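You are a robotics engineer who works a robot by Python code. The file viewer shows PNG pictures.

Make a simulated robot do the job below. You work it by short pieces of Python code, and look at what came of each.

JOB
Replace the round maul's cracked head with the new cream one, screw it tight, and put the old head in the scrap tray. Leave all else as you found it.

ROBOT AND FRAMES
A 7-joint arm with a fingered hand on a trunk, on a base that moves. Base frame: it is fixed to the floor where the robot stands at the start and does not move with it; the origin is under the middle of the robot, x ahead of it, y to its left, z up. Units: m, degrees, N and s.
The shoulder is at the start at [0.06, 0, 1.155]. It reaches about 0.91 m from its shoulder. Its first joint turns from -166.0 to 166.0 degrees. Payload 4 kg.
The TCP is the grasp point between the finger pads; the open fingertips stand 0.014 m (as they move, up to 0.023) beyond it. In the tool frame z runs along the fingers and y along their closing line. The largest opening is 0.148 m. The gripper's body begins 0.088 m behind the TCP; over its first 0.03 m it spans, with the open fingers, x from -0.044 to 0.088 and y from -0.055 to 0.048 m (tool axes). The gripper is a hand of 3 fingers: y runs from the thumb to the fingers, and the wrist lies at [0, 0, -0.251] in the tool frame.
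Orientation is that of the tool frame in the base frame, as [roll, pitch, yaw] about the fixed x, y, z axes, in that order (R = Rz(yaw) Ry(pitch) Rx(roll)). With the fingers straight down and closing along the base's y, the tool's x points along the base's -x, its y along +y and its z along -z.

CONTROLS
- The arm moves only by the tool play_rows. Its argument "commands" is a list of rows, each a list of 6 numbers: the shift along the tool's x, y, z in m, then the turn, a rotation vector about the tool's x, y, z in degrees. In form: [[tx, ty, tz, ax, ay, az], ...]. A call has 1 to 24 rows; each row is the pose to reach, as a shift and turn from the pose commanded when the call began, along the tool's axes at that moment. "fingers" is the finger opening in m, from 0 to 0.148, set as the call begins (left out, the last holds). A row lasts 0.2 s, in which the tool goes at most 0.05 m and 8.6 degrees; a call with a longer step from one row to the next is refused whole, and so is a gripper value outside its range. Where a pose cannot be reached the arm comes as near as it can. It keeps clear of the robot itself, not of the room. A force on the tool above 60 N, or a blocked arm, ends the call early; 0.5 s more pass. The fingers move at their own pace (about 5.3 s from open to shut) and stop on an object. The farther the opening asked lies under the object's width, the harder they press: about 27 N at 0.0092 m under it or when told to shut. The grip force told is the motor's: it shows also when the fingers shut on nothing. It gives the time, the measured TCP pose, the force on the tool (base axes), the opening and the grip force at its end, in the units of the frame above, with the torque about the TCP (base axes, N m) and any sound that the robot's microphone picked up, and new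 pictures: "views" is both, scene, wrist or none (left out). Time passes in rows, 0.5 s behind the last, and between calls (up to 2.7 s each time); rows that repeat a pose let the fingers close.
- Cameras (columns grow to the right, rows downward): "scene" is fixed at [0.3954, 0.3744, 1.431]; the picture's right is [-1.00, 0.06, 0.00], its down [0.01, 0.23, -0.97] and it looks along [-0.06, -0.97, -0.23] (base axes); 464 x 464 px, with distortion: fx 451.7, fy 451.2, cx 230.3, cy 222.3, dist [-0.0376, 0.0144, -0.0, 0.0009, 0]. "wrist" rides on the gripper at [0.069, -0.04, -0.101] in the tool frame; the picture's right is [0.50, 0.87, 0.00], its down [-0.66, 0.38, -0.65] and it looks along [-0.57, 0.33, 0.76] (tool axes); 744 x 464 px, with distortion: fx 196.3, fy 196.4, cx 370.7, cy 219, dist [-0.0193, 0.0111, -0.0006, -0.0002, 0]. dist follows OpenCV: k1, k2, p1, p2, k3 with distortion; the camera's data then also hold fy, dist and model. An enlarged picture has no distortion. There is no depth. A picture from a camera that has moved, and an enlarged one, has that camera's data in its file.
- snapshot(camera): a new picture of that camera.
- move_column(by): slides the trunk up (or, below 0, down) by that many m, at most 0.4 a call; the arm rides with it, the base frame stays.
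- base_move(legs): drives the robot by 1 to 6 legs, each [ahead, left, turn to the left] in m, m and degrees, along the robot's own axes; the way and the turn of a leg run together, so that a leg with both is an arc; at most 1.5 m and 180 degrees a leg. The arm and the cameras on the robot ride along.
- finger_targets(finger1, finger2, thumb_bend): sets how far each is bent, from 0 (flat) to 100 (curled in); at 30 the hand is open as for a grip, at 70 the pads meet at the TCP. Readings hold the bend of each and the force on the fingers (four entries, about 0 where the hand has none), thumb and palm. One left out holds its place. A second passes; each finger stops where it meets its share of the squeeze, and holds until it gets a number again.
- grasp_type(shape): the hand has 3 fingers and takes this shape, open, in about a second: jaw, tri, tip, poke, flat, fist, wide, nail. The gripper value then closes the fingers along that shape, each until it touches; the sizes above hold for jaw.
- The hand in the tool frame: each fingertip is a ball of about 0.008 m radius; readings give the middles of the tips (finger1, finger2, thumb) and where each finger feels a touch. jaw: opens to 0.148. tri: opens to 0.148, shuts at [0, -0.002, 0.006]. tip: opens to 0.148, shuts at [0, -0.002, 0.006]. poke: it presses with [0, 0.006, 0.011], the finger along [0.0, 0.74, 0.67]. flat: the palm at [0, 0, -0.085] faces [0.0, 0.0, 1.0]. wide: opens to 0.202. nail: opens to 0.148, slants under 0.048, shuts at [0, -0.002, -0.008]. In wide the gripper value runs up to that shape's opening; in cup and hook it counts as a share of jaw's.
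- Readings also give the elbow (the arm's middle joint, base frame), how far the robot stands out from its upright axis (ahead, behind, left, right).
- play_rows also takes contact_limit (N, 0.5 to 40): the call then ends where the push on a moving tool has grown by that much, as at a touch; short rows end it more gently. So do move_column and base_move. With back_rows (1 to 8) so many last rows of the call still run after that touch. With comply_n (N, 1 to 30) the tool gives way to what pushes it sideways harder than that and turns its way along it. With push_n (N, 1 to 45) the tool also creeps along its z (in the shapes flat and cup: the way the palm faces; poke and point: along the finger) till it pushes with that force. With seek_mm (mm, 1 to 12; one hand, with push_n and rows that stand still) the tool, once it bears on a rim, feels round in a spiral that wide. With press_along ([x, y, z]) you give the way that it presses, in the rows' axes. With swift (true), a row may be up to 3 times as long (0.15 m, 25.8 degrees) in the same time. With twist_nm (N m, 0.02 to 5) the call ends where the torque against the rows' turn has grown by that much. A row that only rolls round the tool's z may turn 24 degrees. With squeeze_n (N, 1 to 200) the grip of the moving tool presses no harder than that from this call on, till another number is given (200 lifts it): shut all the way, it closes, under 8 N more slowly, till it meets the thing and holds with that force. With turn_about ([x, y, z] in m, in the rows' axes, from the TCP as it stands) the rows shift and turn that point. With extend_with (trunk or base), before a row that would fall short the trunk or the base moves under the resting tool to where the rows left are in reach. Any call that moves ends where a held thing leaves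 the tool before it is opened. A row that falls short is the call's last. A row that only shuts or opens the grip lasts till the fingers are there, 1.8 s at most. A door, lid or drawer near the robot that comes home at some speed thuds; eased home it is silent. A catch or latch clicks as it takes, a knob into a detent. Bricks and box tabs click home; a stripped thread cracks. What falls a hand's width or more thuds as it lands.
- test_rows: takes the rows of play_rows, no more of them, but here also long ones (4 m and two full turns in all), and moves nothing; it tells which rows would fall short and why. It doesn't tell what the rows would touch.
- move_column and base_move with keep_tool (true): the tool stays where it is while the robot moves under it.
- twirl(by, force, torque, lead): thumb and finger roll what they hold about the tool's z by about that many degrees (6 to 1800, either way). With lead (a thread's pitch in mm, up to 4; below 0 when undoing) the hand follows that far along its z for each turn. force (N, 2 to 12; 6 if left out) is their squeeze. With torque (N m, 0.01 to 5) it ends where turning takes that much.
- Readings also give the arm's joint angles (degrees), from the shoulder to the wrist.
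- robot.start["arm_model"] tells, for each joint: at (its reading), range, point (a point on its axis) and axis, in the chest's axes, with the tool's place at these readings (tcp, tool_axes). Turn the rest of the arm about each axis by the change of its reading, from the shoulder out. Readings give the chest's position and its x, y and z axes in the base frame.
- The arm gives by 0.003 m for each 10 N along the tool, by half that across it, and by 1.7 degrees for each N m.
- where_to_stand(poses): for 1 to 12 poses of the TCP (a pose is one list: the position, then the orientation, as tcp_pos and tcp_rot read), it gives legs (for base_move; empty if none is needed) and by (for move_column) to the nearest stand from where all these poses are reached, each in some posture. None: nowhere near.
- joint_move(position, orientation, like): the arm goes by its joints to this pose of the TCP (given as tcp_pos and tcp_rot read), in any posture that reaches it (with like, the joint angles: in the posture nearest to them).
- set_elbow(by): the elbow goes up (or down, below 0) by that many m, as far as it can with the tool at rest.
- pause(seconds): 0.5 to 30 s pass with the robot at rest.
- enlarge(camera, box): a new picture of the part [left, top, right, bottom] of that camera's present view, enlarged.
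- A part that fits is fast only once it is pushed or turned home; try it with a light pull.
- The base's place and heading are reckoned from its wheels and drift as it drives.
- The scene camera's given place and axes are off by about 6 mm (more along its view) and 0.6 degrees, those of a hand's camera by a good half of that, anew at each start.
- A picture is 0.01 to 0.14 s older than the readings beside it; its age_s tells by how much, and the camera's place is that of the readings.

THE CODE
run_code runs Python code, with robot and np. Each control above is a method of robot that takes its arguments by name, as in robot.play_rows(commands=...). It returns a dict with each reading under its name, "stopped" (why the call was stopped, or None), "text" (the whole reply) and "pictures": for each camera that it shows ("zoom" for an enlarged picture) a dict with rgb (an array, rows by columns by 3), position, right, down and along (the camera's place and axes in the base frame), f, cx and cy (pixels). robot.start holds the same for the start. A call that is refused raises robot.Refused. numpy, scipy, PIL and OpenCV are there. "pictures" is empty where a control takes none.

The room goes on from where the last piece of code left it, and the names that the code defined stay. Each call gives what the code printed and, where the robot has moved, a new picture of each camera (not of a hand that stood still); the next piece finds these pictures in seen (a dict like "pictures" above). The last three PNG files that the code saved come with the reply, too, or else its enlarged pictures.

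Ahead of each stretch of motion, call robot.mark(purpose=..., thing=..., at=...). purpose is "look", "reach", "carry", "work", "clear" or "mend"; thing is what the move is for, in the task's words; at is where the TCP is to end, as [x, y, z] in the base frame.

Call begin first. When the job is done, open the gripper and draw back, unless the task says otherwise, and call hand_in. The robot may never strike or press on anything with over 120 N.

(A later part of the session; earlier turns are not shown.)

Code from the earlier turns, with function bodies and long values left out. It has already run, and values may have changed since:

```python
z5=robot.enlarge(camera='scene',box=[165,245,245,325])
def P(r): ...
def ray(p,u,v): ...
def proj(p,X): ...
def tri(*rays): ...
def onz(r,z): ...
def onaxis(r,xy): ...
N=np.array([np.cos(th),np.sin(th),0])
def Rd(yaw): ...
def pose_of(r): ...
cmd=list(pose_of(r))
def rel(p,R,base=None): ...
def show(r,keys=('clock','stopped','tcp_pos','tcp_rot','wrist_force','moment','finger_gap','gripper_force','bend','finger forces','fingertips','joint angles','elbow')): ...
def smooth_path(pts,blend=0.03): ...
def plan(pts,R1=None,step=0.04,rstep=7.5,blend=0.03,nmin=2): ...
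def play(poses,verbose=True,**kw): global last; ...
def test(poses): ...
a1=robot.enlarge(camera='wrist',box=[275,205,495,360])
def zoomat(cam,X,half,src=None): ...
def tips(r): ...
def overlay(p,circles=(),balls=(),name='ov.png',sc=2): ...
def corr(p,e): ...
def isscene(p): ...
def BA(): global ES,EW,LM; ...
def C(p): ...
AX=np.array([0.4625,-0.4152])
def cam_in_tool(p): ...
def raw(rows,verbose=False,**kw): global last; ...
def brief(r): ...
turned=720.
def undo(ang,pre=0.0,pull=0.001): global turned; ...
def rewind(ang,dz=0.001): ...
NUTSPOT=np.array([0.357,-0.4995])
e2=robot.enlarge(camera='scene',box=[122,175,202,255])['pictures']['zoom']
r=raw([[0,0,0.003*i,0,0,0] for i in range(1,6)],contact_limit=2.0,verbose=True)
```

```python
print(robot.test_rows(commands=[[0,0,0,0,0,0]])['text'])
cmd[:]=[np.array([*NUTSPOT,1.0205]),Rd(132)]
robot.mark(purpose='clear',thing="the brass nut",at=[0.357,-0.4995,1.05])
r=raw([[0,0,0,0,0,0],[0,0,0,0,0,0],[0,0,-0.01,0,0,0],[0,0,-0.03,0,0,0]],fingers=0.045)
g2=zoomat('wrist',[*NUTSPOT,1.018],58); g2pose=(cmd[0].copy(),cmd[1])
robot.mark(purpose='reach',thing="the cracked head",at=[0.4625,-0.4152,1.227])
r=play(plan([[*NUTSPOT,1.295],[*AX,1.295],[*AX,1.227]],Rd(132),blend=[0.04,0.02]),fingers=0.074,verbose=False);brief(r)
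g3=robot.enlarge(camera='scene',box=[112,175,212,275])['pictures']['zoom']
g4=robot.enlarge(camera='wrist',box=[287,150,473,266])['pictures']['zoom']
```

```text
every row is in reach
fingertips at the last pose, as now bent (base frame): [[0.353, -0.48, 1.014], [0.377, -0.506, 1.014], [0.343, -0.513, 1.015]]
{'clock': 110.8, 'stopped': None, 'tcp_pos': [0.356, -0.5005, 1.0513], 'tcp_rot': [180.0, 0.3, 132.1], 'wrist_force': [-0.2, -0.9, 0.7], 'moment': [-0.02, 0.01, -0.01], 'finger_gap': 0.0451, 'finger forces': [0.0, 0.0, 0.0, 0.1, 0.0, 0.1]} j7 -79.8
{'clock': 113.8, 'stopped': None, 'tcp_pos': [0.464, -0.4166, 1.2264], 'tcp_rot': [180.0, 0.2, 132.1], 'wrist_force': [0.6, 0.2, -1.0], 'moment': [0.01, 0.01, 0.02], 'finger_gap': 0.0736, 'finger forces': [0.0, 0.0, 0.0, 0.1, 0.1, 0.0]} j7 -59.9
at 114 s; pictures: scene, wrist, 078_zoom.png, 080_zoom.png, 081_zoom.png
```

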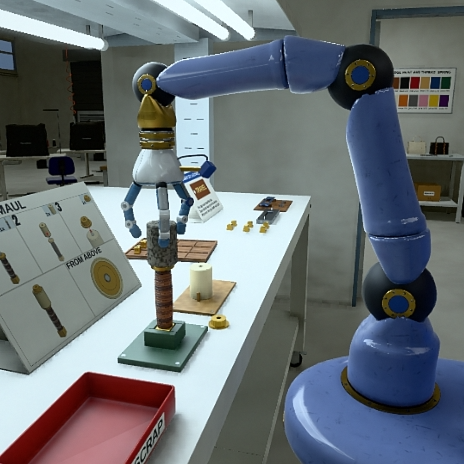

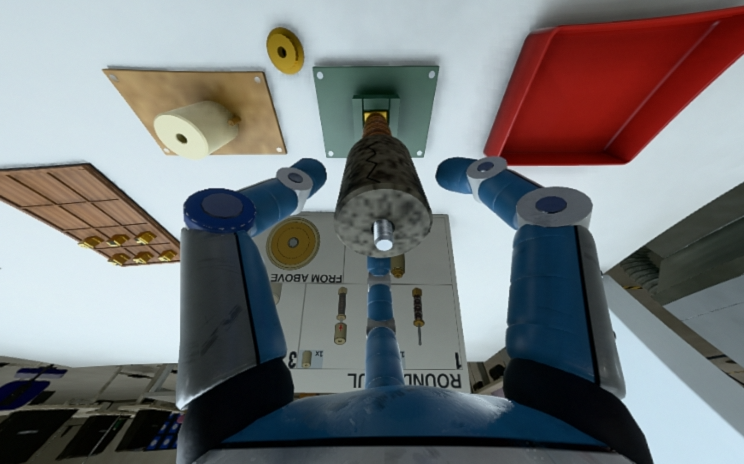

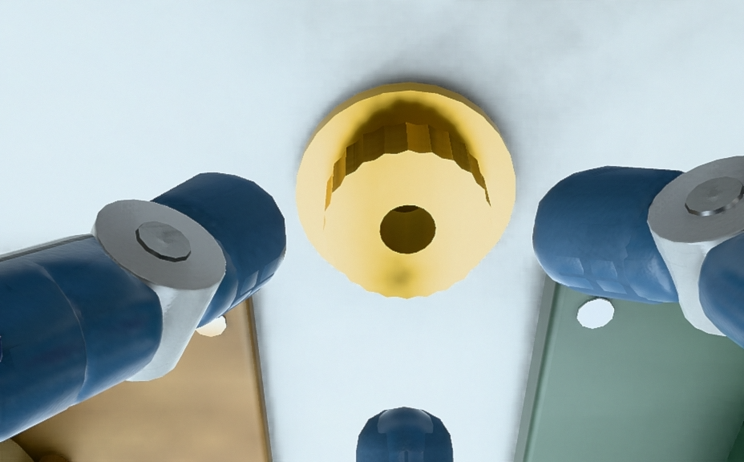

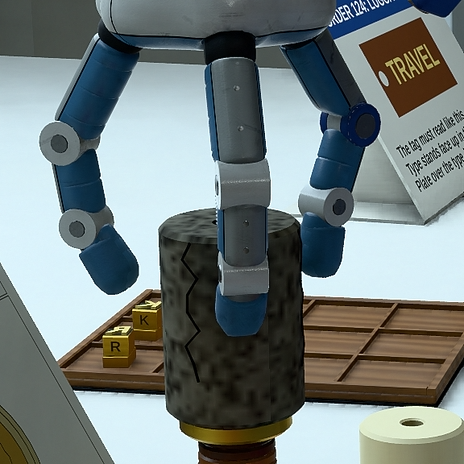

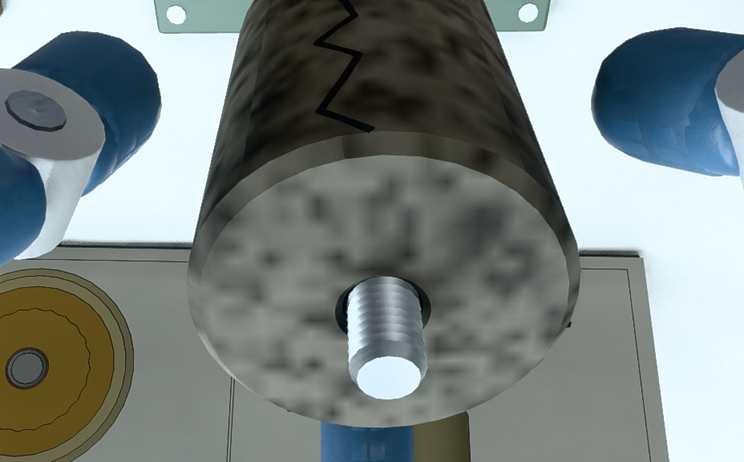

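```python
g5=robot.enlarge(camera='wrist',box=[95,20,325,163])['pictures']['zoom']; g5pose=(cmd[0].copy(),cmd[1])
cs=[onz(ray(C(a1),u,v),1.046) for u,v in [(480,272),(591,307),(678,261),(561,216)]]
print(np.array(cs),np.mean(cs,0))
print([onz(ray(C(seen['wrist']),u,v),1.046) for u,v in [(499,165),(628,164),(556,27)]])
print('rod in tool',onaxis(ray(cam_in_tool(g4),389,377),(0,0)),'hole',onaxis(ray(cam_in_tool(g4),383,312),(0,0)))
robot.mark(purpose='carry',thing="the cracked head, to the scrap tray",at=[0.53,-0.15,1.063])
r=raw([[0,0,0,0,0,0]]*5,fingers=0.0,squeeze_n=14,verbose=True)
r=raw([[0,0,-z,0,0,0] for z in [0.003,0.008,0.014,0.02]],contact_limit=7)
h1=robot.enlarge(camera='scene',box=[80,170,260,350])['pictures']['zoom']
```

```text
[[ 0.5711 -0.2622  1.046 ]
 [ 0.6319 -0.0764  1.046 ]
 [ 0.4974 -0.0306  1.046 ]
 [ 0.4344 -0.2187  1.046 ]] [ 0.5337 -0.147   1.046 ]
[array([ 0.5754, -0.2552,  1.046 ]), array([ 0.6351, -0.0737,  1.046 ]), array([ 0.434 , -0.2157,  1.046 ])]
rod in tool [ 0.0009  0.0012 -0.0282] hole [ 0.0008  0.0011 -0.016 ]
clock: 115.9
tcp_pos: [0.464, -0.416, 1.2251]
tcp_rot: [180.0, 0.2, 132.1]
wrist_force: [-0.7, -1.4, -0.1]
mean force: [-0.2, -0.02, 0.07]
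moment: [0.0, 0.0, 0.0]
finger_gap: 0.0478
gripper_force: 14.3
shape: tip
bend: [56.0, 58.0, 57.0]
finger forces: [12.8, 11.3, 0.1, 0.0, 13.4, 0.0]
fingertips: [[0.0283, 0.0175, 0.0058], [-0.0254, 0.0142, 0.0055], [-0.0005, -0.0308, 0.0056]]
touch: [[0.0257, 0.0143, 0.0057], [-0.0213, 0.0142, 0.0067], [0.0002, -0.026, 0.006]]
joint angles: [5.6, 7.7, 5.5, 90.2, -0.9, 82.0, -59.9]
elbow: [0.1531, -0.3153, 1.4843]
joints allow a turn about the tool's z of: [230.0, -110.0]
trunk travel left (down, up): [-0.59, 0.0]
robot x, y, heading: [0.0162, -0.268, -17.8]
stands out: [0.536, 0.341, 0.321, 0.269]
chest position: [0.0195, -0.2689, 1.1547]
chest axes: [[0.9528, -0.3035, -0.0001], [0.3035, 0.9528, 0.0], [0.0001, 0.0, 1.0]]
{'clock': 117.3, 'stopped': None, 'tcp_pos': [0.4622, -0.4154, 1.2457], 'tcp_rot': [180.0, 0.3, 132.1], 'wrist_force': [-1.0, 0.1, -2.6], 'moment': [0.01, 0.01, 0.01], 'finger_gap': 0.0478, 'finger forces': [13.3, 11.1, 0.1, 0.0, 14.0, 0.0]} j7 -59.9
at 117 s; pictures: scene, wrist, 083_zoom.png, 086_zoom.png
```

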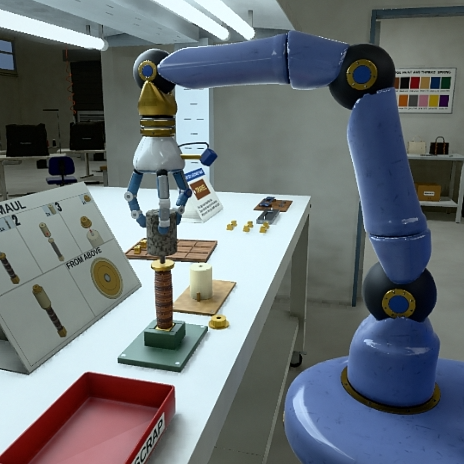

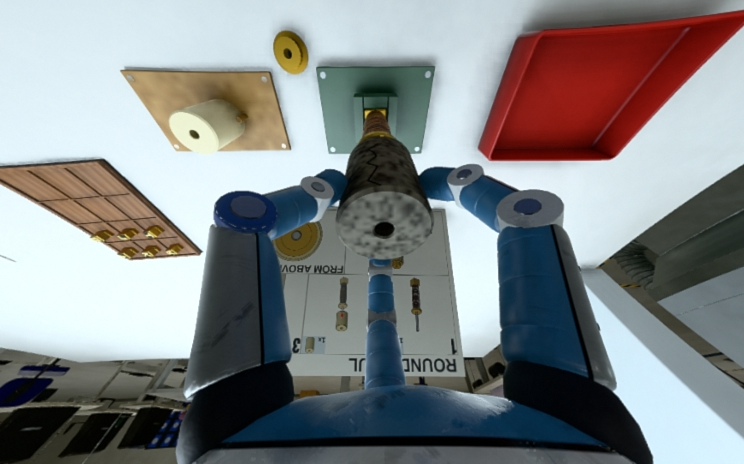

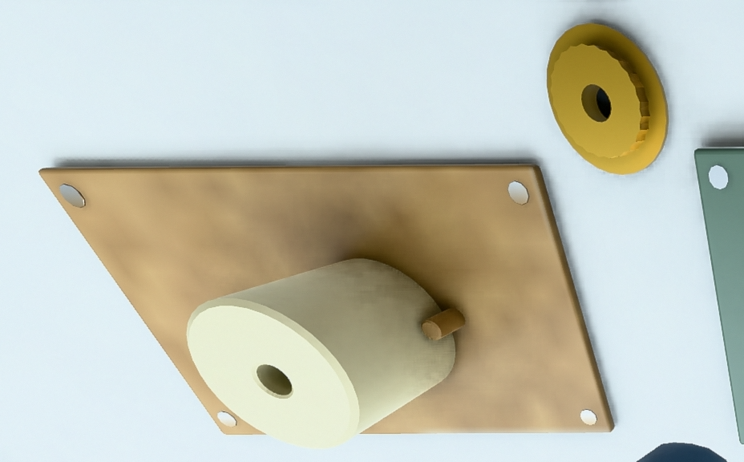

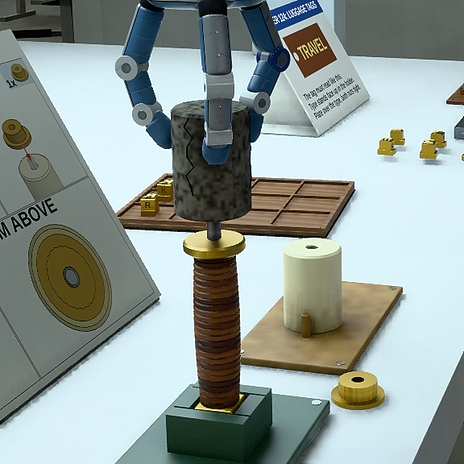

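```python
TR=np.array([0.534,-0.146])
up=[(np.array([*AX,z]),cmd[1]) for z in [1.256,1.272,1.290,1.308,1.324]]
save=[cmd[0].copy(),cmd[1]]; cmd[0]=up[-1][0].copy()
rest=plan([[*AX,1.340],[*TR,1.30],[*TR,1.074]],blend=[0.016,0.11],step=0.045); cmd[:]=save
pl=up+rest; print(len(pl)); print(np.array([p for p,_ in pl])); test(pl)
r=play(pl,verbose=False);brief(r)
if not r['stopped']:
    r=raw([[0,0,0.003*i,0,0,0] for i in range(1,8)],contact_limit=2.5,verbose=True)
h2=robot.enlarge(camera='scene',box=[0,264,200,464])['pictures']['zoom']
h3=robot.enlarge(camera='scene',box=[122,205,202,285])['pictures']['zoom']
```

```text
18
[[ 0.4625 -0.4152  1.256 ]
 [ 0.4625 -0.4152  1.272 ]
 [ 0.4625 -0.4152  1.29  ]
 [ 0.4625 -0.4152  1.308 ]
 [ 0.4625 -0.4152  1.324 ]
 [ 0.4645 -0.4076  1.3375]
 [ 0.4731 -0.3753  1.3341]
 [ 0.4838 -0.3349  1.3281]
 [ 0.4946 -0.2945  1.3221]
 [ 0.5053 -0.2541  1.3161]
 [ 0.5158 -0.2145  1.306 ]
 [ 0.525  -0.1798  1.2843]
 [ 0.5312 -0.1565  1.25  ]
 [ 0.5338 -0.1469  1.2091]
 [ 0.534  -0.146   1.1669]
 [ 0.534  -0.146   1.1247]
 [ 0.534  -0.146   1.0909]
 [ 0.534  -0.146   1.074 ]]
every row is in reach
fingertips at the last pose, as now bent (base frame): [[0.528, -0.114, 1.066], [0.564, -0.155, 1.066], [0.51, -0.168, 1.066]]
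{'clock': 121.2, 'stopped': None, 'tcp_pos': [0.5346, -0.1469, 1.0728], 'tcp_rot': [-179.9, 0.2, 132.1], 'wrist_force': [0.1, -0.5, -1.7], 'moment': [0.0, -0.01, 0.01], 'finger_gap': 0.0478, 'finger forces': [13.7, 10.9, 0.1, 0.0, 13.9, 0.0]} j7 -18.4
clock: 122.8
tcp_pos: [0.536, -0.1464, 1.0623]
tcp_rot: [-179.9, 0.2, 132.1]
wrist_force: [0.0, -0.6, -0.3]
moment: [-0.01, 0.0, 0.01]
finger_gap: 0.0475
gripper_force: 13.5
shape: tip
bend: [56.0, 58.0, 57.0]
finger forces: [14.5, 11.9, 0.0, 0.0, 15.6, 0.0]
fingertips: [[0.0283, 0.0175, 0.0058], [-0.0258, 0.015, 0.0043], [-0.0007, -0.0323, 0.0066]]
touch: [[0.0249, 0.0137, 0.0063], [-0.02, 0.0143, 0.0047], [-0.0001, -0.0259, 0.0058]]
joint angles: [-22.4, 26.7, 16.5, 93.9, -8.7, 60.6, -18.3]
elbow: [0.2574, -0.2591, 1.441]
joints allow a turn about the tool's z of: [240.0, -190.0]
trunk travel left (down, up): [-0.59, 0.0]
robot x, y, heading: [0.0162, -0.268, -17.8]
stands out: [0.523, 0.341, 0.339, 0.269]
chest position: [0.0195, -0.2688, 1.1546]
chest axes: [[0.9528, -0.3035, -0.0001], [0.3035, 0.9528, -0.0001], [0.0001, 0.0001, 1.0]]
stopped in row 6: the force on the tool changed by as much as was asked; the commanded pose now lies on the row's line, as far along as the tool got
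at 123 s; pictures: scene, wrist, 091_zoom.png, 092_zoom.png
```

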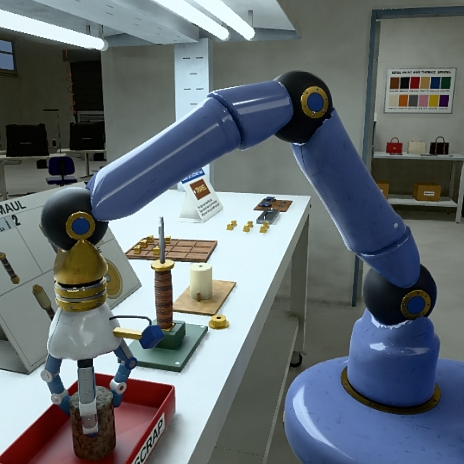

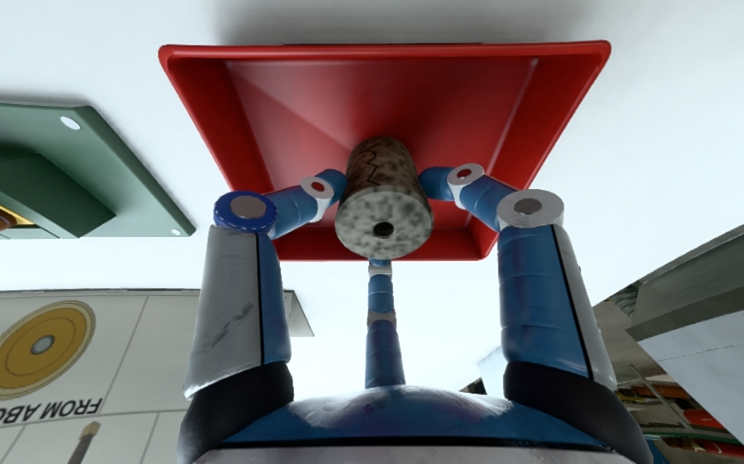

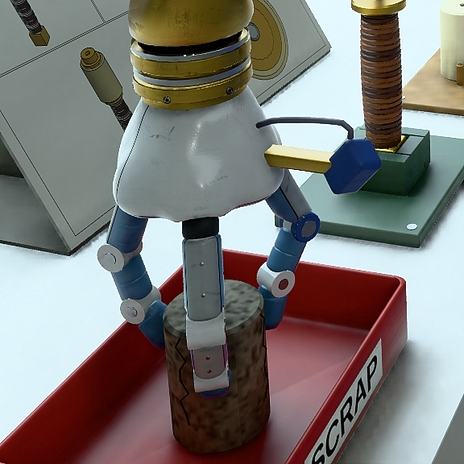

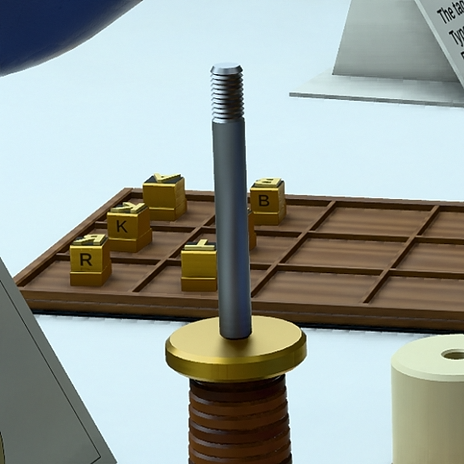

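```python
print('rod top',onaxis(ray(C(h3),226.5,67),AX),'base',onaxis(ray(C(h3),235.5,334),AX))
def cam_world(p,pose):
    q=cam_in_tool(p); pp,R=pose
    q['position']=pp+R.apply(q['position'])
    for k in ('right','down','along'): q[k]=R.apply(q[k])
    return q
print('new',onz(ray(cam_world(g5,g5pose),274,381),1.0838),onz(ray(C(g5),274,381),1.0838))
print('nut',onz(ray(cam_world(g2,g2pose),407.5,229),1.018),onz(ray(cam_world(g5,g5pose),596.5,103),1.018))
cmd[:]=[np.array([*TR,1.063]),Rd(132)]
NH=np.array([0.3948,-0.6356])
robot.mark(purpose='clear',thing="the cracked head",at=[0.534,-0.146,1.11])
r=raw([[0,0,0,0,0,0]]*3+[[0,0,-0.015,0,0,0],[0,0,-0.045,0,0,0]],fingers=0.074)
robot.mark(purpose='reach',thing="the new cream head",at=[0.3948,-0.6356,1.0685])
pl=plan([[0.525,-0.165,1.305],[0.40,-0.62,1.305],[*NH,1.108]],Rd(132),blend=0.11,step=0.047)
print(np.array([p for p,_ in pl]))
r=play(pl,verbose=False);brief(r)
i1=robot.enlarge(camera='wrist',box=[287,130,473,246])['pictures']['zoom']; i1pose=(cmd[0].copy(),cmd[1])
i2=robot.enlarge(camera='scene',box=[160,225,240,305])['pictures']['zoom']
```

```text
rod top [ 0.4623 -0.4152  1.2547] base [ 0.4626 -0.4152  1.169 ]
new [ 0.3924 -0.634   1.0838] [ 0.3959 -0.6344  1.0838]
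nut [ 0.358  -0.4973  1.018 ] [ 0.3562 -0.4955  1.018 ]
{'clock': 125.3, 'stopped': None, 'tcp_pos': [0.5363, -0.1482, 1.1069], 'tcp_rot': [180.0, 0.3, 132.1], 'wrist_force': [0.2, 0.1, 0.3], 'moment': [0.0, 0.01, 0.0], 'finger_gap': 0.0723, 'finger forces': [0.1, 0.0, 0.0, 0.1, 0.0, 0.1]} j7 -19.2
[[ 0.5332 -0.1477  1.1261]
 [ 0.5315 -0.1512  1.1624]
 [ 0.5293 -0.156   1.2077]
 [ 0.5249 -0.1692  1.2509]
 [ 0.5164 -0.1977  1.2849]
 [ 0.505  -0.2381  1.3019]
 [ 0.4929 -0.2819  1.305 ]
 [ 0.4808 -0.3259  1.305 ]
 [ 0.4687 -0.3698  1.305 ]
 [ 0.4566 -0.4138  1.305 ]
 [ 0.4446 -0.4578  1.305 ]
 [ 0.4325 -0.5017  1.305 ]
 [ 0.4204 -0.5456  1.3021]
 [ 0.4092 -0.5861  1.2855]
 [ 0.4012 -0.6146  1.2514]
 [ 0.3975 -0.6273  1.2079]
 [ 0.3962 -0.6313  1.1625]
 [ 0.3953 -0.6342  1.1262]
 [ 0.3948 -0.6356  1.108 ]]
{'clock': 129.6, 'stopped': None, 'tcp_pos': [0.3932, -0.6355, 1.11], 'tcp_rot': [180.0, 0.2, 132.1], 'wrist_force': [0.3, -1.2, -1.2], 'moment': [0.0, 0.0, 0.01], 'finger_gap': 0.0722, 'finger forces': [0.1, 0.1, 0.0, 0.0, 0.0, 0.0]} j7 -91.7
at 130 s; pictures: scene, wrist, 096_zoom.png, 097_zoom.png
```

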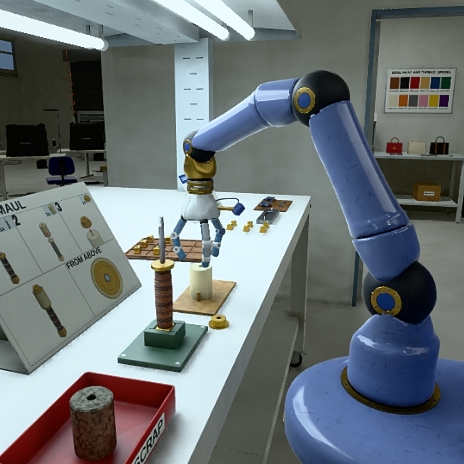

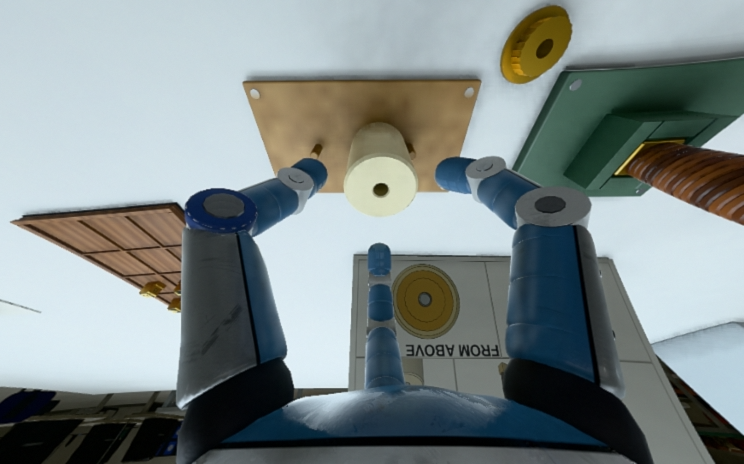

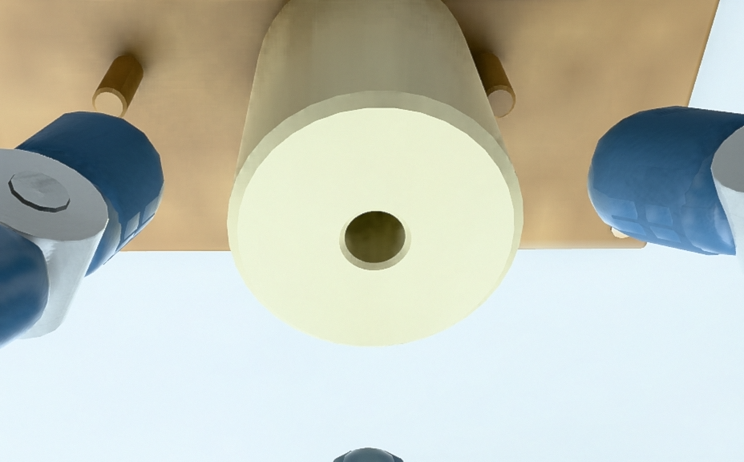

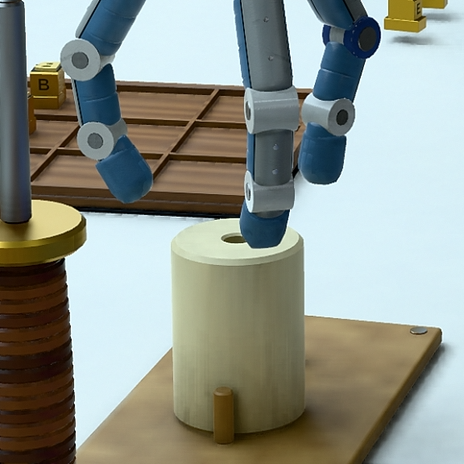

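```python
q=cam_in_tool(i1)
print(onaxis(ray(q,375,239.5),(0,0)))
for z in (0.022,0.024,0.026):
    L,R_,c=onz(ray(q,237,228),z),onz(ray(q,514,224),z),onz(ray(q,375,239.5),z)
    print(z,c,np.linalg.norm(L-R_),np.linalg.norm(onz(ray(q,227.5,222),z+0.002)-onz(ray(q,523,218),z+0.002)),np.linalg.norm(onz(ray(q,339,239),z)-onz(ray(q,411,239),z)),np.linalg.norm(onz(ray(q,345,237),z)-onz(ray(q,405,237),z)))
print(tri(ray(cam_world(i1,i1pose),375,239.5),ray(C(z5),207.5,122.5)))
```

```text
[0.0011 0.0016 0.0239]
0.022 [0.0021 0.0009 0.022 ] 0.04845330532426081 0.05226459584001142 0.012760187945676566 0.010612767244211644
0.024 [0.0011 0.0017 0.024 ] 0.04927473457335381 0.05313586725500195 0.012976511507760887 0.010792685567014825
0.026 [0.     0.0024 0.026 ] 0.050096163822446804 0.0540071386699925 0.013192835069845192 0.01097260388981801
(array([ 0.3948, -0.6336,  1.0846]), [0.0001, 0.0001])
at 130 s; pictures: none, as the robot has not moved
```

```python
NH=np.array([0.3948,-0.6338])
r=play(plan([[*NH,1.09],[*NH,1.069]],step=0.015,blend=0.008),verbose=False);brief(r)
r=raw([[0,0,0,0,0,0]]*5,fingers=0.0,squeeze_n=14,verbose=True)
j0=robot.enlarge(camera='wrist',box=[275,130,485,261])['pictures']['zoom']
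if not r['stopped'] and 0.044<r['finger_gap']<0.054:
    robot.mark(purpose='carry',thing="the new cream head, onto the maul's rod",at=[0.4625,-0.4152,1.227])
    pl=plan([[*NH,1.338],[*AX,1.338],[*AX,1.323]],Rd(132),blend=[0.09,0.015],step=0.04)
    r=play(pl,verbose=True)
    j1=robot.enlarge(camera='wrist',box=[275,130,485,261])['pictures']['zoom']
    j2=robot.enlarge(camera='scene',box=[122,160,202,240])['pictures']['zoom']
```

```text
{'clock': 130.8, 'stopped': None, 'tcp_pos': [0.3956, -0.636, 1.0698], 'tcp_rot': [180.0, 0.2, 132.1], 'wrist_force': [0.2, -0.1, 0.0], 'moment': [0.0, 0.0, 0.0], 'finger_gap': 0.0722, 'finger forces': [0.1, 0.1, 0.1, 0.0, 0.1, 0.0]} j7 -91.6
clock: 133.2
tcp_pos: [0.3954, -0.6362, 1.0696]
tcp_rot: [180.0, 0.2, 132.1]
wrist_force: [-0.4, 0.1, -0.5]
mean force: [-0.15, -0.37, 0.01]
moment: [0.03, 0.02, -0.01]
finger_gap: 0.0462
gripper_force: 14.1
shape: tip
bend: [57.0, 57.0, 58.0]
finger forces: [12.6, 11.4, 0.0, 0.0, 13.7, 0.0]
fingertips: [[0.0275, 0.0167, 0.0055], [-0.0273, 0.0163, 0.0059], [0.0006, -0.0309, 0.006]]
touch: [[0.0233, 0.0134, 0.0058], [-0.0234, 0.0133, 0.0059], [-0.0003, -0.0264, 0.0061]]
joint angles: [26.1, 24.2, -5.0, 95.2, 2.3, 60.5, -91.6]
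elbow: [0.1976, -0.4094, 1.4464]
joints allow a turn about the tool's z of: [310.0, -90.0]
trunk travel left (down, up): [-0.59, 0.0]
robot x, y, heading: [0.0162, -0.268, -17.8]
stands out: [0.538, 0.341, 0.321, 0.302]
chest position: [0.0194, -0.269, 1.1547]
chest axes: [[0.9528, -0.3035, -0.0001], [0.3035, 0.9528, 0.0001], [0.0001, -0.0002, 1.0]]
clock: 136.5
tcp_pos: [0.4616, -0.4148, 1.3215]
tcp_rot: [-180.0, 0.3, 132.1]
wrist_force: [-0.7, -0.6, -1.3]
moment: [0.02, 0.04, 0.02]
finger_gap: 0.0462
gripper_force: 13.7
shape: tip
bend: [57.0, 57.0, 58.0]
finger forces: [13.0, 11.5, 0.0, 0.0, 13.3, 0.1]
fingertips: [[0.0275, 0.0167, 0.0055], [-0.0273, 0.0163, 0.0059], [0.0006, -0.0309, 0.006]]
touch: [[0.023, 0.0126, 0.0056], [-0.023, 0.0134, 0.0059], [0.0007, -0.0259, 0.0053]]
joint angles: [4.3, 9.6, 4.6, 70.5, -1.0, 99.8, -59.7]
elbow: [0.1625, -0.3177, 1.4832]
joints allow a turn about the tool's z of: [230.0, -110.0]
trunk travel left (down, up): [-0.59, 0.0]
robot x, y, heading: [0.0162, -0.268, -17.8]
stands out: [0.534, 0.341, 0.322, 0.269]
chest position: [0.0194, -0.2688, 1.1547]
chest axes: [[0.9528, -0.3035, -0.0001], [0.3035, 0.9528, -0.0001], [0.0001, 0.0001, 1.0]]
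at 136 s; pictures: scene, wrist, 101_zoom.png, 103_zoom.png, 104_zoom.png
```

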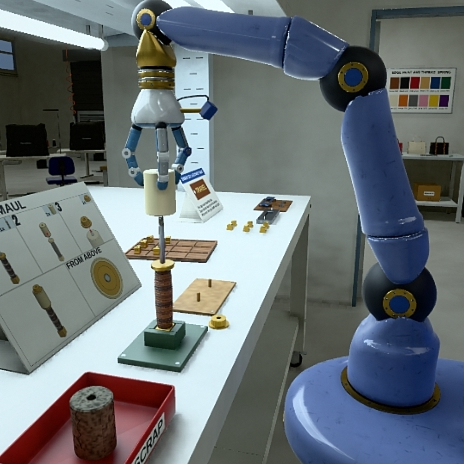

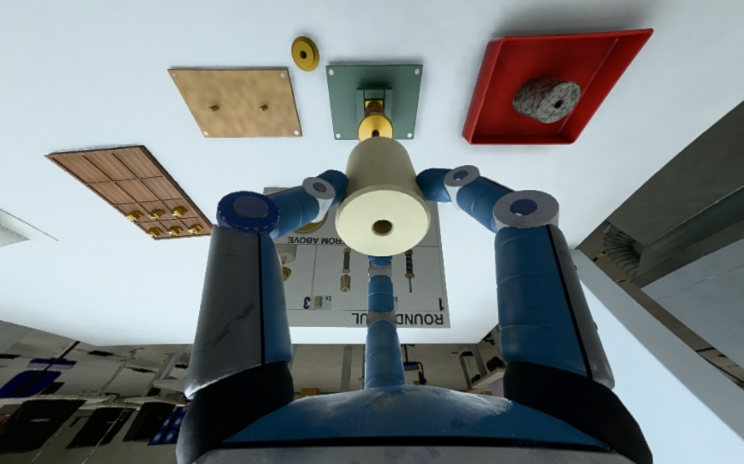

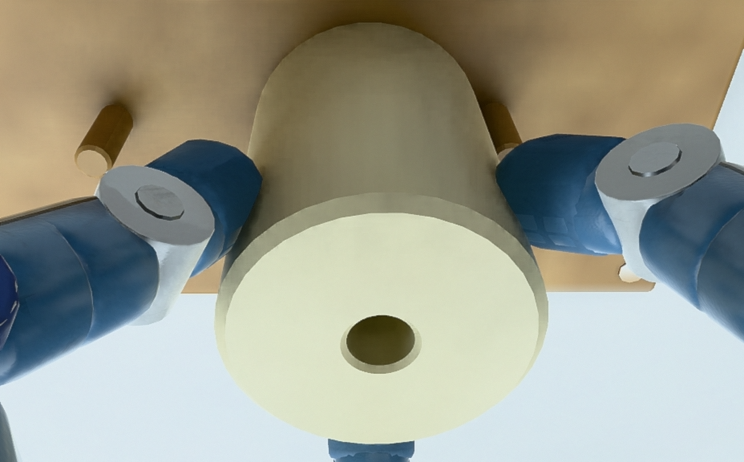

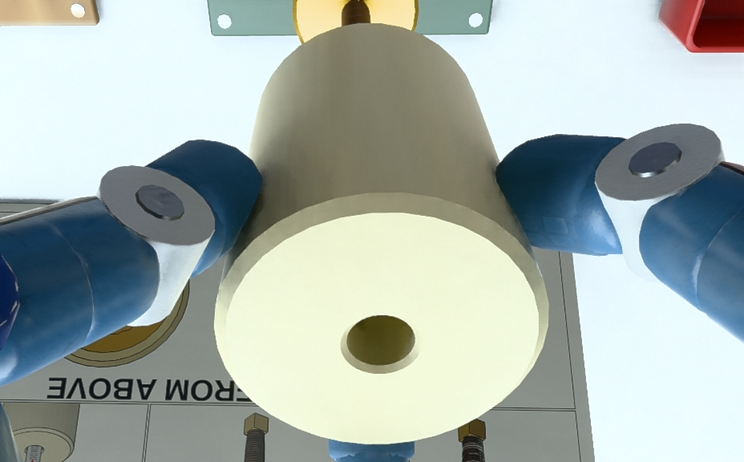

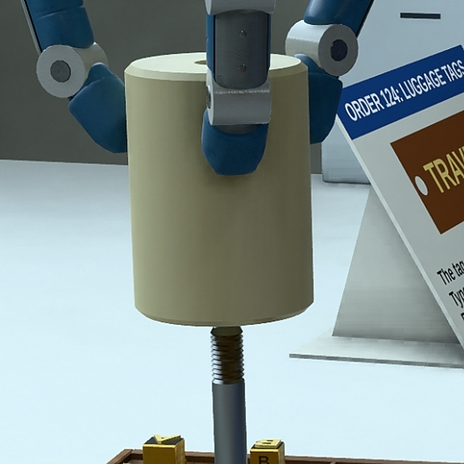

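```python
j3=robot.enlarge(camera='wrist',box=[314,95,438,172])['pictures']['zoom']
q=cam_in_tool(j1)
print('hole',onaxis(ray(q,381,343),(0,0)))
im=j3['rgb'].astype(int)
for row in range(150,260,10):
    print(row,im[row,330:400:4].sum(1))
```

```text
hole [ 0.0007  0.001  -0.0151]
150 [483 470 459 441 435 422 410 410 410 406 400 384 382 395 420 431 428 441]
160 [505 494 480 467 454 442 427 424 417 410 393 384 394 414 421 432 442 453]
170 [522 514 500 487 479 457 454 439 402 384 384 394 411 424 425 431 457 478]
180 [542 528 520 513 501 478 457 425 384 334 317 345 378 412 431 463 484 495]
190 [557 549 539 523 512 484 449 399 338 287 252 298 341 393 439 477 513 525]
200 [576 574 564 548 530 498 430 329 220 187 171 174 231 363 447 501 529 547]
210 [603 594 582 563 544 465 322 181  85  77 100 110 154 196 377 502 553 572]
220 [617 612 598 576 556 158 119  96  83  83 104 110 126 134 140 520 566 594]
230 [635 630 622 613 284 185 130 102  84  85 102 112 131 140 151 170 603 619]
240 [640 640 637 657 281 186 134 110  94  99 109 123 134 144 155 194 645 635]
250 [645 645 647 662 294 200 137 143 275 376 386 374 375 381 373 377 372 371]
at 136 s; pictures: 106_zoom.png
```

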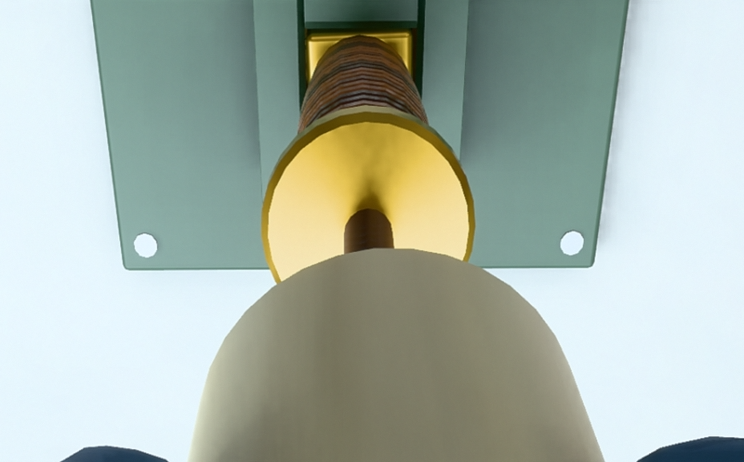

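```python
q=cam_in_tool(j3); rt=np.array([0.5,0.866,0])
for n,u,v in [('collar',368,231),('pommel',359,70),('head400',391.5,400),('head460',396.5,460)]:
    X=onaxis(ray(q,u,v),(0,0)); print(n,X,'lateral mm',1000*X@rt)
print('old rod top',1000*onaxis(ray(cam_in_tool(g4),389,377),(0,0))@rt)
print(cmd[1].apply(rt))
q2=cam_in_tool(j1)
overlay(q2,circles=[((0.0007,0.001,-0.0151),0.0248),((0.0007,0.001,-0.0131),0.0268),((0.0007,0.001,0.058),0.0268)],name='ov.png')
```

```text
collar [0.0005 0.0008 0.1519] lateral mm 0.9464931232880098
pommel [0.001  0.0014 0.3052] lateral mm 1.6977513284640238
head400 [0.0016 0.0022 0.071 ] lateral mm 2.6499791285482512
head460 [0.0015 0.0021 0.0517] lateral mm 2.6051651682280363
old rod top 1.4804353339899108
[0.309 0.951 0.   ]
at 136 s; pictures: ov.png
```

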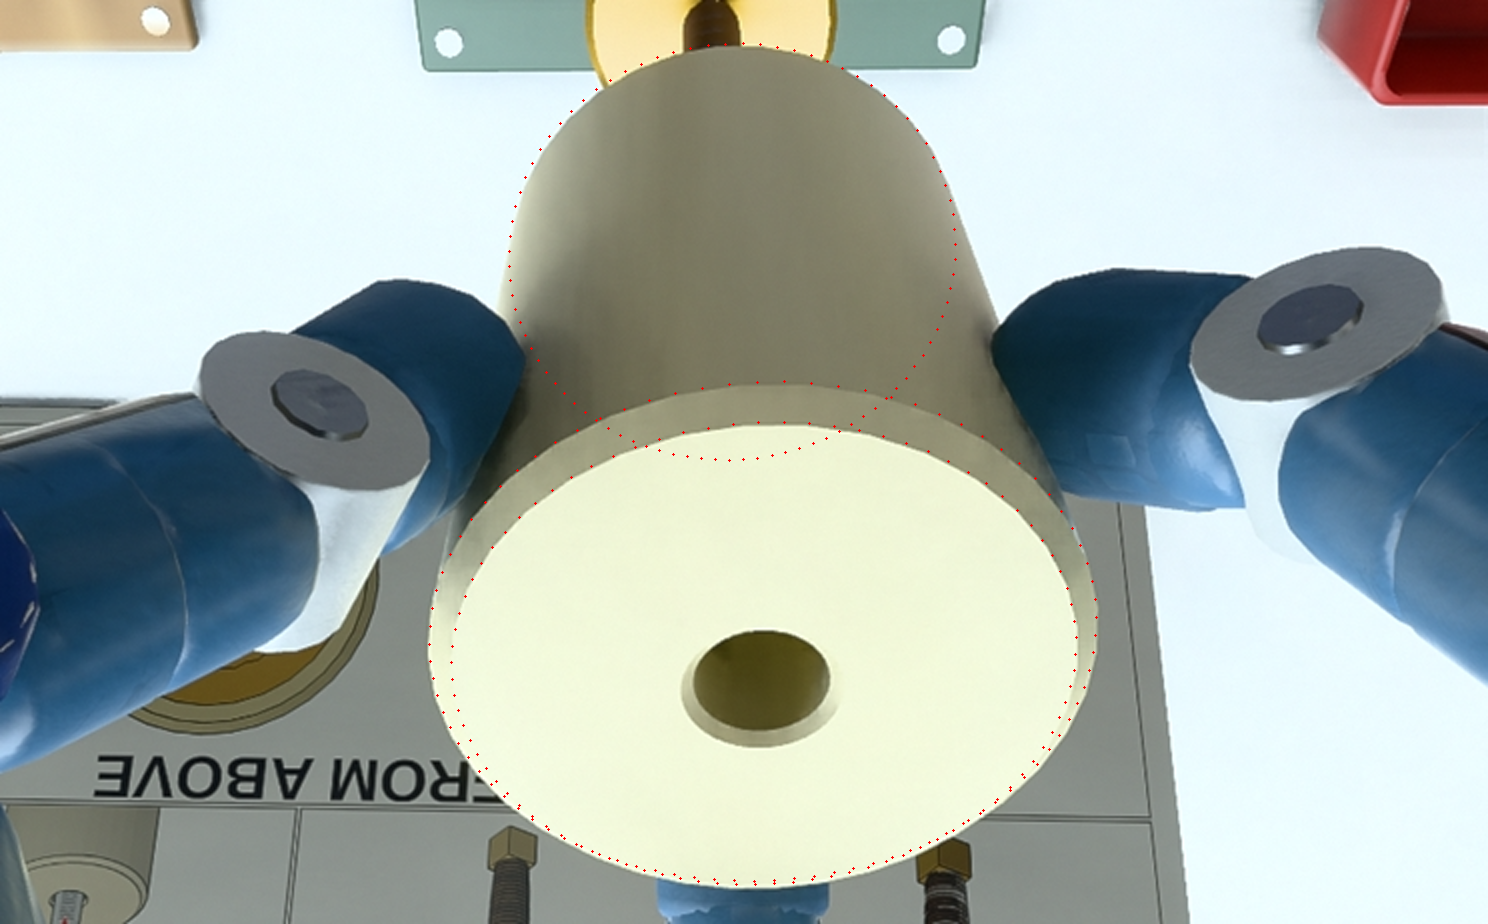

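```python
AXH=AX+np.array([-0.0003,-0.0007])
zs=[1.320,1.317,1.314,1.311]+list(np.linspace(1.306,1.220,18))
r=play([(np.array([*AXH,z]),Rd(132)) for z in zs],contact_limit=4.5)
k1=robot.enlarge(camera='wrist',box=[275,150,485,281])['pictures']['zoom']
k2=robot.enlarge(camera='scene',box=[122,200,202,280])['pictures']['zoom']
```

```text
clock: 138.6
tcp_pos: [0.462, -0.4163, 1.2987]
tcp_rot: [179.9, 0.2, 132.1]
wrist_force: [-0.7, 0.0, -0.3]
moment: [-0.01, 0.03, 0.0]
finger_gap: 0.0464
gripper_force: 14.3
shape: tip
bend: [57.0, 58.0, 58.0]
finger forces: [13.7, 13.0, 0.1, 0.1, 15.0, 0.0]
fingertips: [[0.0275, 0.0167, 0.0055], [-0.0267, 0.0159, 0.0055], [0.0006, -0.0309, 0.006]]
touch: [[0.0233, 0.0131, 0.0056], [-0.0231, 0.0133, 0.0045], [0.0004, -0.0263, 0.0061]]
joint angles: [4.5, 8.8, 4.5, 75.6, -0.8, 95.5, -60.0]
elbow: [0.1617, -0.3165, 1.482]
joints allow a turn about the tool's z of: [230.0, -110.0]
trunk travel left (down, up): [-0.59, 0.0]
robot x, y, heading: [0.0162, -0.268, -17.8]
stands out: [0.536, 0.341, 0.321, 0.269]
chest position: [0.0193, -0.2688, 1.1546]
chest axes: [[0.9528, -0.3035, 0.0001], [0.3035, 0.9528, -0.0001], [-0.0001, 0.0001, 1.0]]
stopped in row 8: the force on the tool changed by as much as was asked; the commanded pose now lies on the row's line, as far along as the tool got
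at 139 s; pictures: scene, wrist, 108_zoom.png, 109_zoom.png
```

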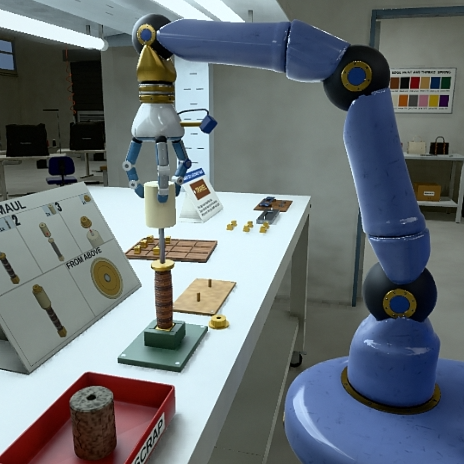

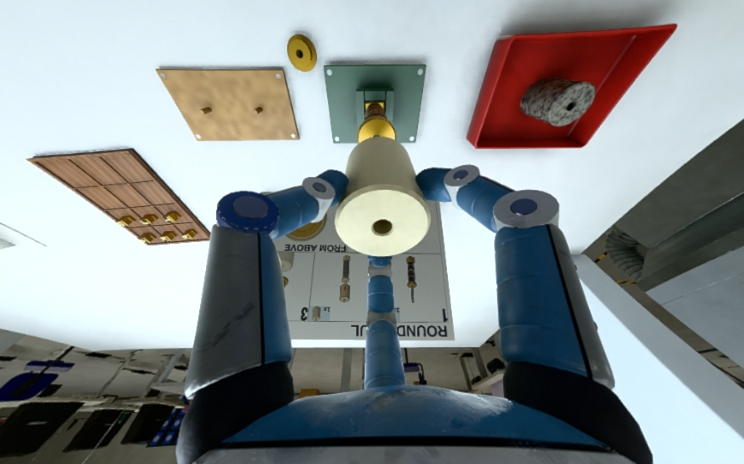

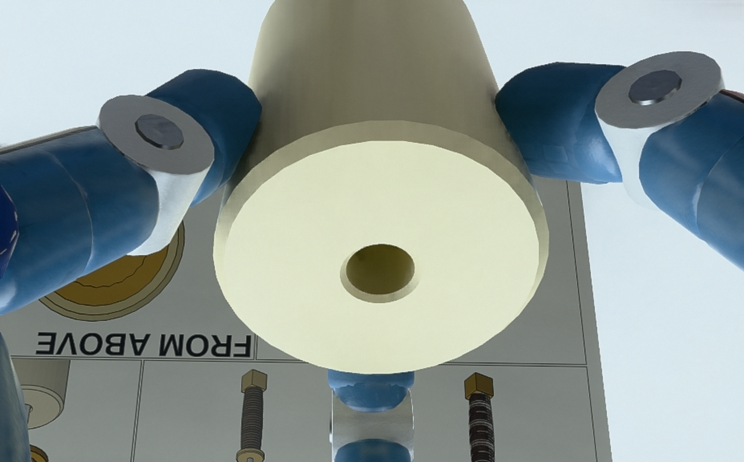

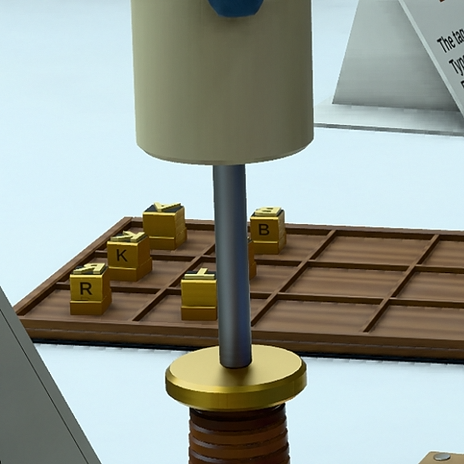

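```python
def edges(p,row,lo,hi,k=2):
    im=P(p)['rgb'].astype(float)[row-k:row+k+1].mean(0)
    g=np.abs(np.diff(im,axis=0)).sum(1)[lo:hi]; i=int(np.argmax(g)); a=max(0,i-2); w=g[a:i+3]
    return lo+0.5+(np.arange(a,a+len(w))*w).sum()/w.sum()
for row in (40,80,125):
    l,r_=edges(k2,row,120,145),edges(k2,row,300,325); print('head',row,l,r_,onaxis(ray(C(k2),(l+r_)/2,row),AX))
for row in (175,200,335):
    l,r_=edges(k2,row,205,222),edges(k2,row,242,256); print('rod',row,l,r_,onaxis(ray(C(k2),(l+r_)/2,row),AX))
k3=robot.enlarge(camera='wrist',box=[314,95,438,172])['pictures']['zoom']
def lat(p,row,a,b,c,d):
    q=cam_in_tool(p); l,r_=edges(p,row,a,b),edges(p,row,c,d)
    o,d1_=ray(q,l,row); _,d2_=ray(q,r_,row)
    d_=d1_/np.linalg.norm(d1_[:2])+d2_/np.linalg.norm(d2_[:2])
    X=onaxis((o,d_),(0,0)); return round(l,1),round(r_,1),X,round(1000*X@rt,2)
for p in (j3,k3):
    print(lat(p,400,185,225,560,600),lat(p,440,175,215,575,615))
print(lat(j3,238,335,352,385,400))
print(robot.test_rows(commands=[[0,0,0,0,0,0]])['text'])
```

```text
head 40 131.84474327628362 311.5007037297678 [ 0.4632 -0.4151  1.2722]
head 80 133.37066246056781 312.1900564174894 [ 0.4633 -0.4151  1.2598]
head 125 135.11079774375503 313.15696465696465 [ 0.4634 -0.4151  1.2456]
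rod 175 212.24702567313713 245.18145654834763 [ 0.4626 -0.4152  1.2298]
rod 200 213.07976782752903 246.055165349722 [ 0.4626 -0.4152  1.2218]
rod 335 217.949378330373 250.769943019943 [ 0.4626 -0.4152  1.1782]
(np.float64(200.6), np.float64(581.7), array([0.0009, 0.0013, 0.0714]), np.float64(1.55)) (np.float64(191.9), np.float64(596.5), array([0.0009, 0.0012, 0.0581]), np.float64(1.49))
(np.float64(200.1), np.float64(581.4), array([0.0009, 0.0012, 0.0714]), np.float64(1.49)) (np.float64(191.7), np.float64(596.3), array([0.0008, 0.0012, 0.0581]), np.float64(1.46))
(np.float64(343.6), np.float64(392.7), array([0.0005, 0.0007, 0.1475]), np.float64(0.84))
every row is in reach
fingertips at the last pose, as now bent (base frame): [[0.456, -0.385, 1.294], [0.492, -0.425, 1.295], [0.439, -0.436, 1.294]]
at 139 s; pictures: scene, wrist, 111_zoom.png
```

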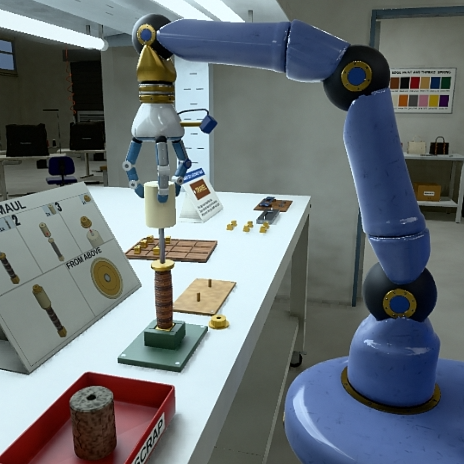

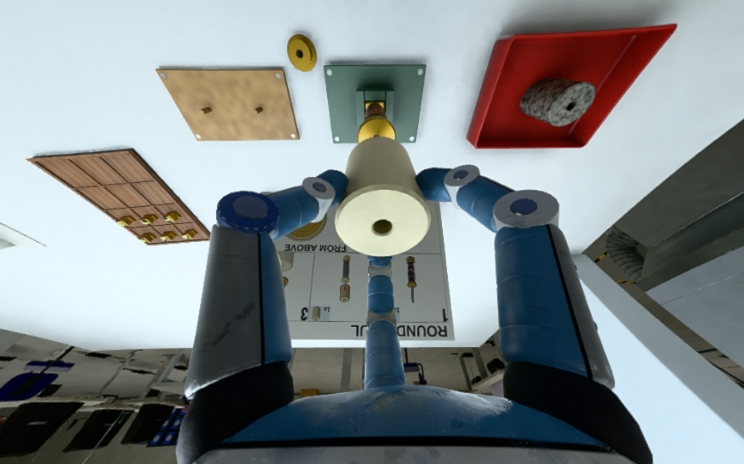

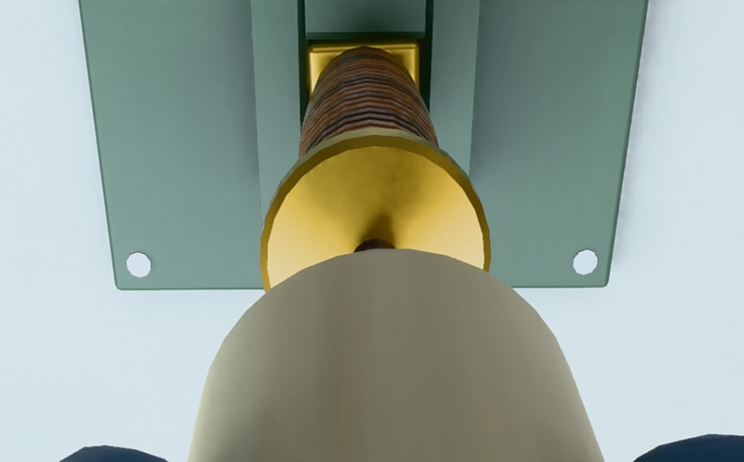

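```python
print(lat(k3,255,250,268,484,498))
cmd[:]=[np.array([*AXH,1.3003]),Rd(132)]
AXH=AXH-0.00085*N[:2]
zs=[1.3003,1.298,1.295]+list(np.linspace(1.29,1.220,15))
r=play([(np.array([*AXH,z]),Rd(132)) for z in zs],contact_limit=5)
k1=robot.enlarge(camera='wrist',box=[275,150,485,281])['pictures']['zoom']
k2=robot.enlarge(camera='scene',box=[122,200,202,280])['pictures']['zoom']
```

```text
(np.float64(267.1), np.float64(484.6), array([0.0009, 0.0013, 0.137 ]), np.float64(1.56))
clock: 139.9
tcp_pos: [0.4623, -0.4153, 1.2989]
tcp_rot: [-180.0, 0.2, 132.1]
wrist_force: [-0.8, 0.7, -0.9]
moment: [0.01, -0.01, -0.02]
finger_gap: 0.0462
gripper_force: 14.4
shape: tip
bend: [57.0, 58.0, 58.0]
finger forces: [13.6, 13.3, 0.1, 0.0, 15.3, 0.0]
fingertips: [[0.0279, 0.0152, 0.0058], [-0.0267, 0.0159, 0.0055], [0.0006, -0.0309, 0.006]]
touch: [[0.0232, 0.0122, 0.0065], [-0.0224, 0.0131, 0.0043], [0.0002, -0.0259, 0.0055]]
joint angles: [4.4, 8.7, 4.5, 75.7, -0.8, 95.5, -59.8]
elbow: [0.1617, -0.3165, 1.482]
joints allow a turn about the tool's z of: [230.0, -110.0]
trunk travel left (down, up): [-0.59, 0.0]
robot x, y, heading: [0.0162, -0.268, -17.8]
stands out: [0.535, 0.341, 0.321, 0.269]
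chest position: [0.0193, -0.2688, 1.1546]
chest axes: [[0.9528, -0.3035, 0.0001], [0.3035, 0.9528, 0.0], [-0.0001, 0.0001, 1.0]]
stopped in row 4: the force on the tool changed by as much as was asked; the commanded pose now lies on the row's line, as far along as the tool got
at 140 s; pictures: scene, wrist, 115_zoom.png, 116_zoom.png
```

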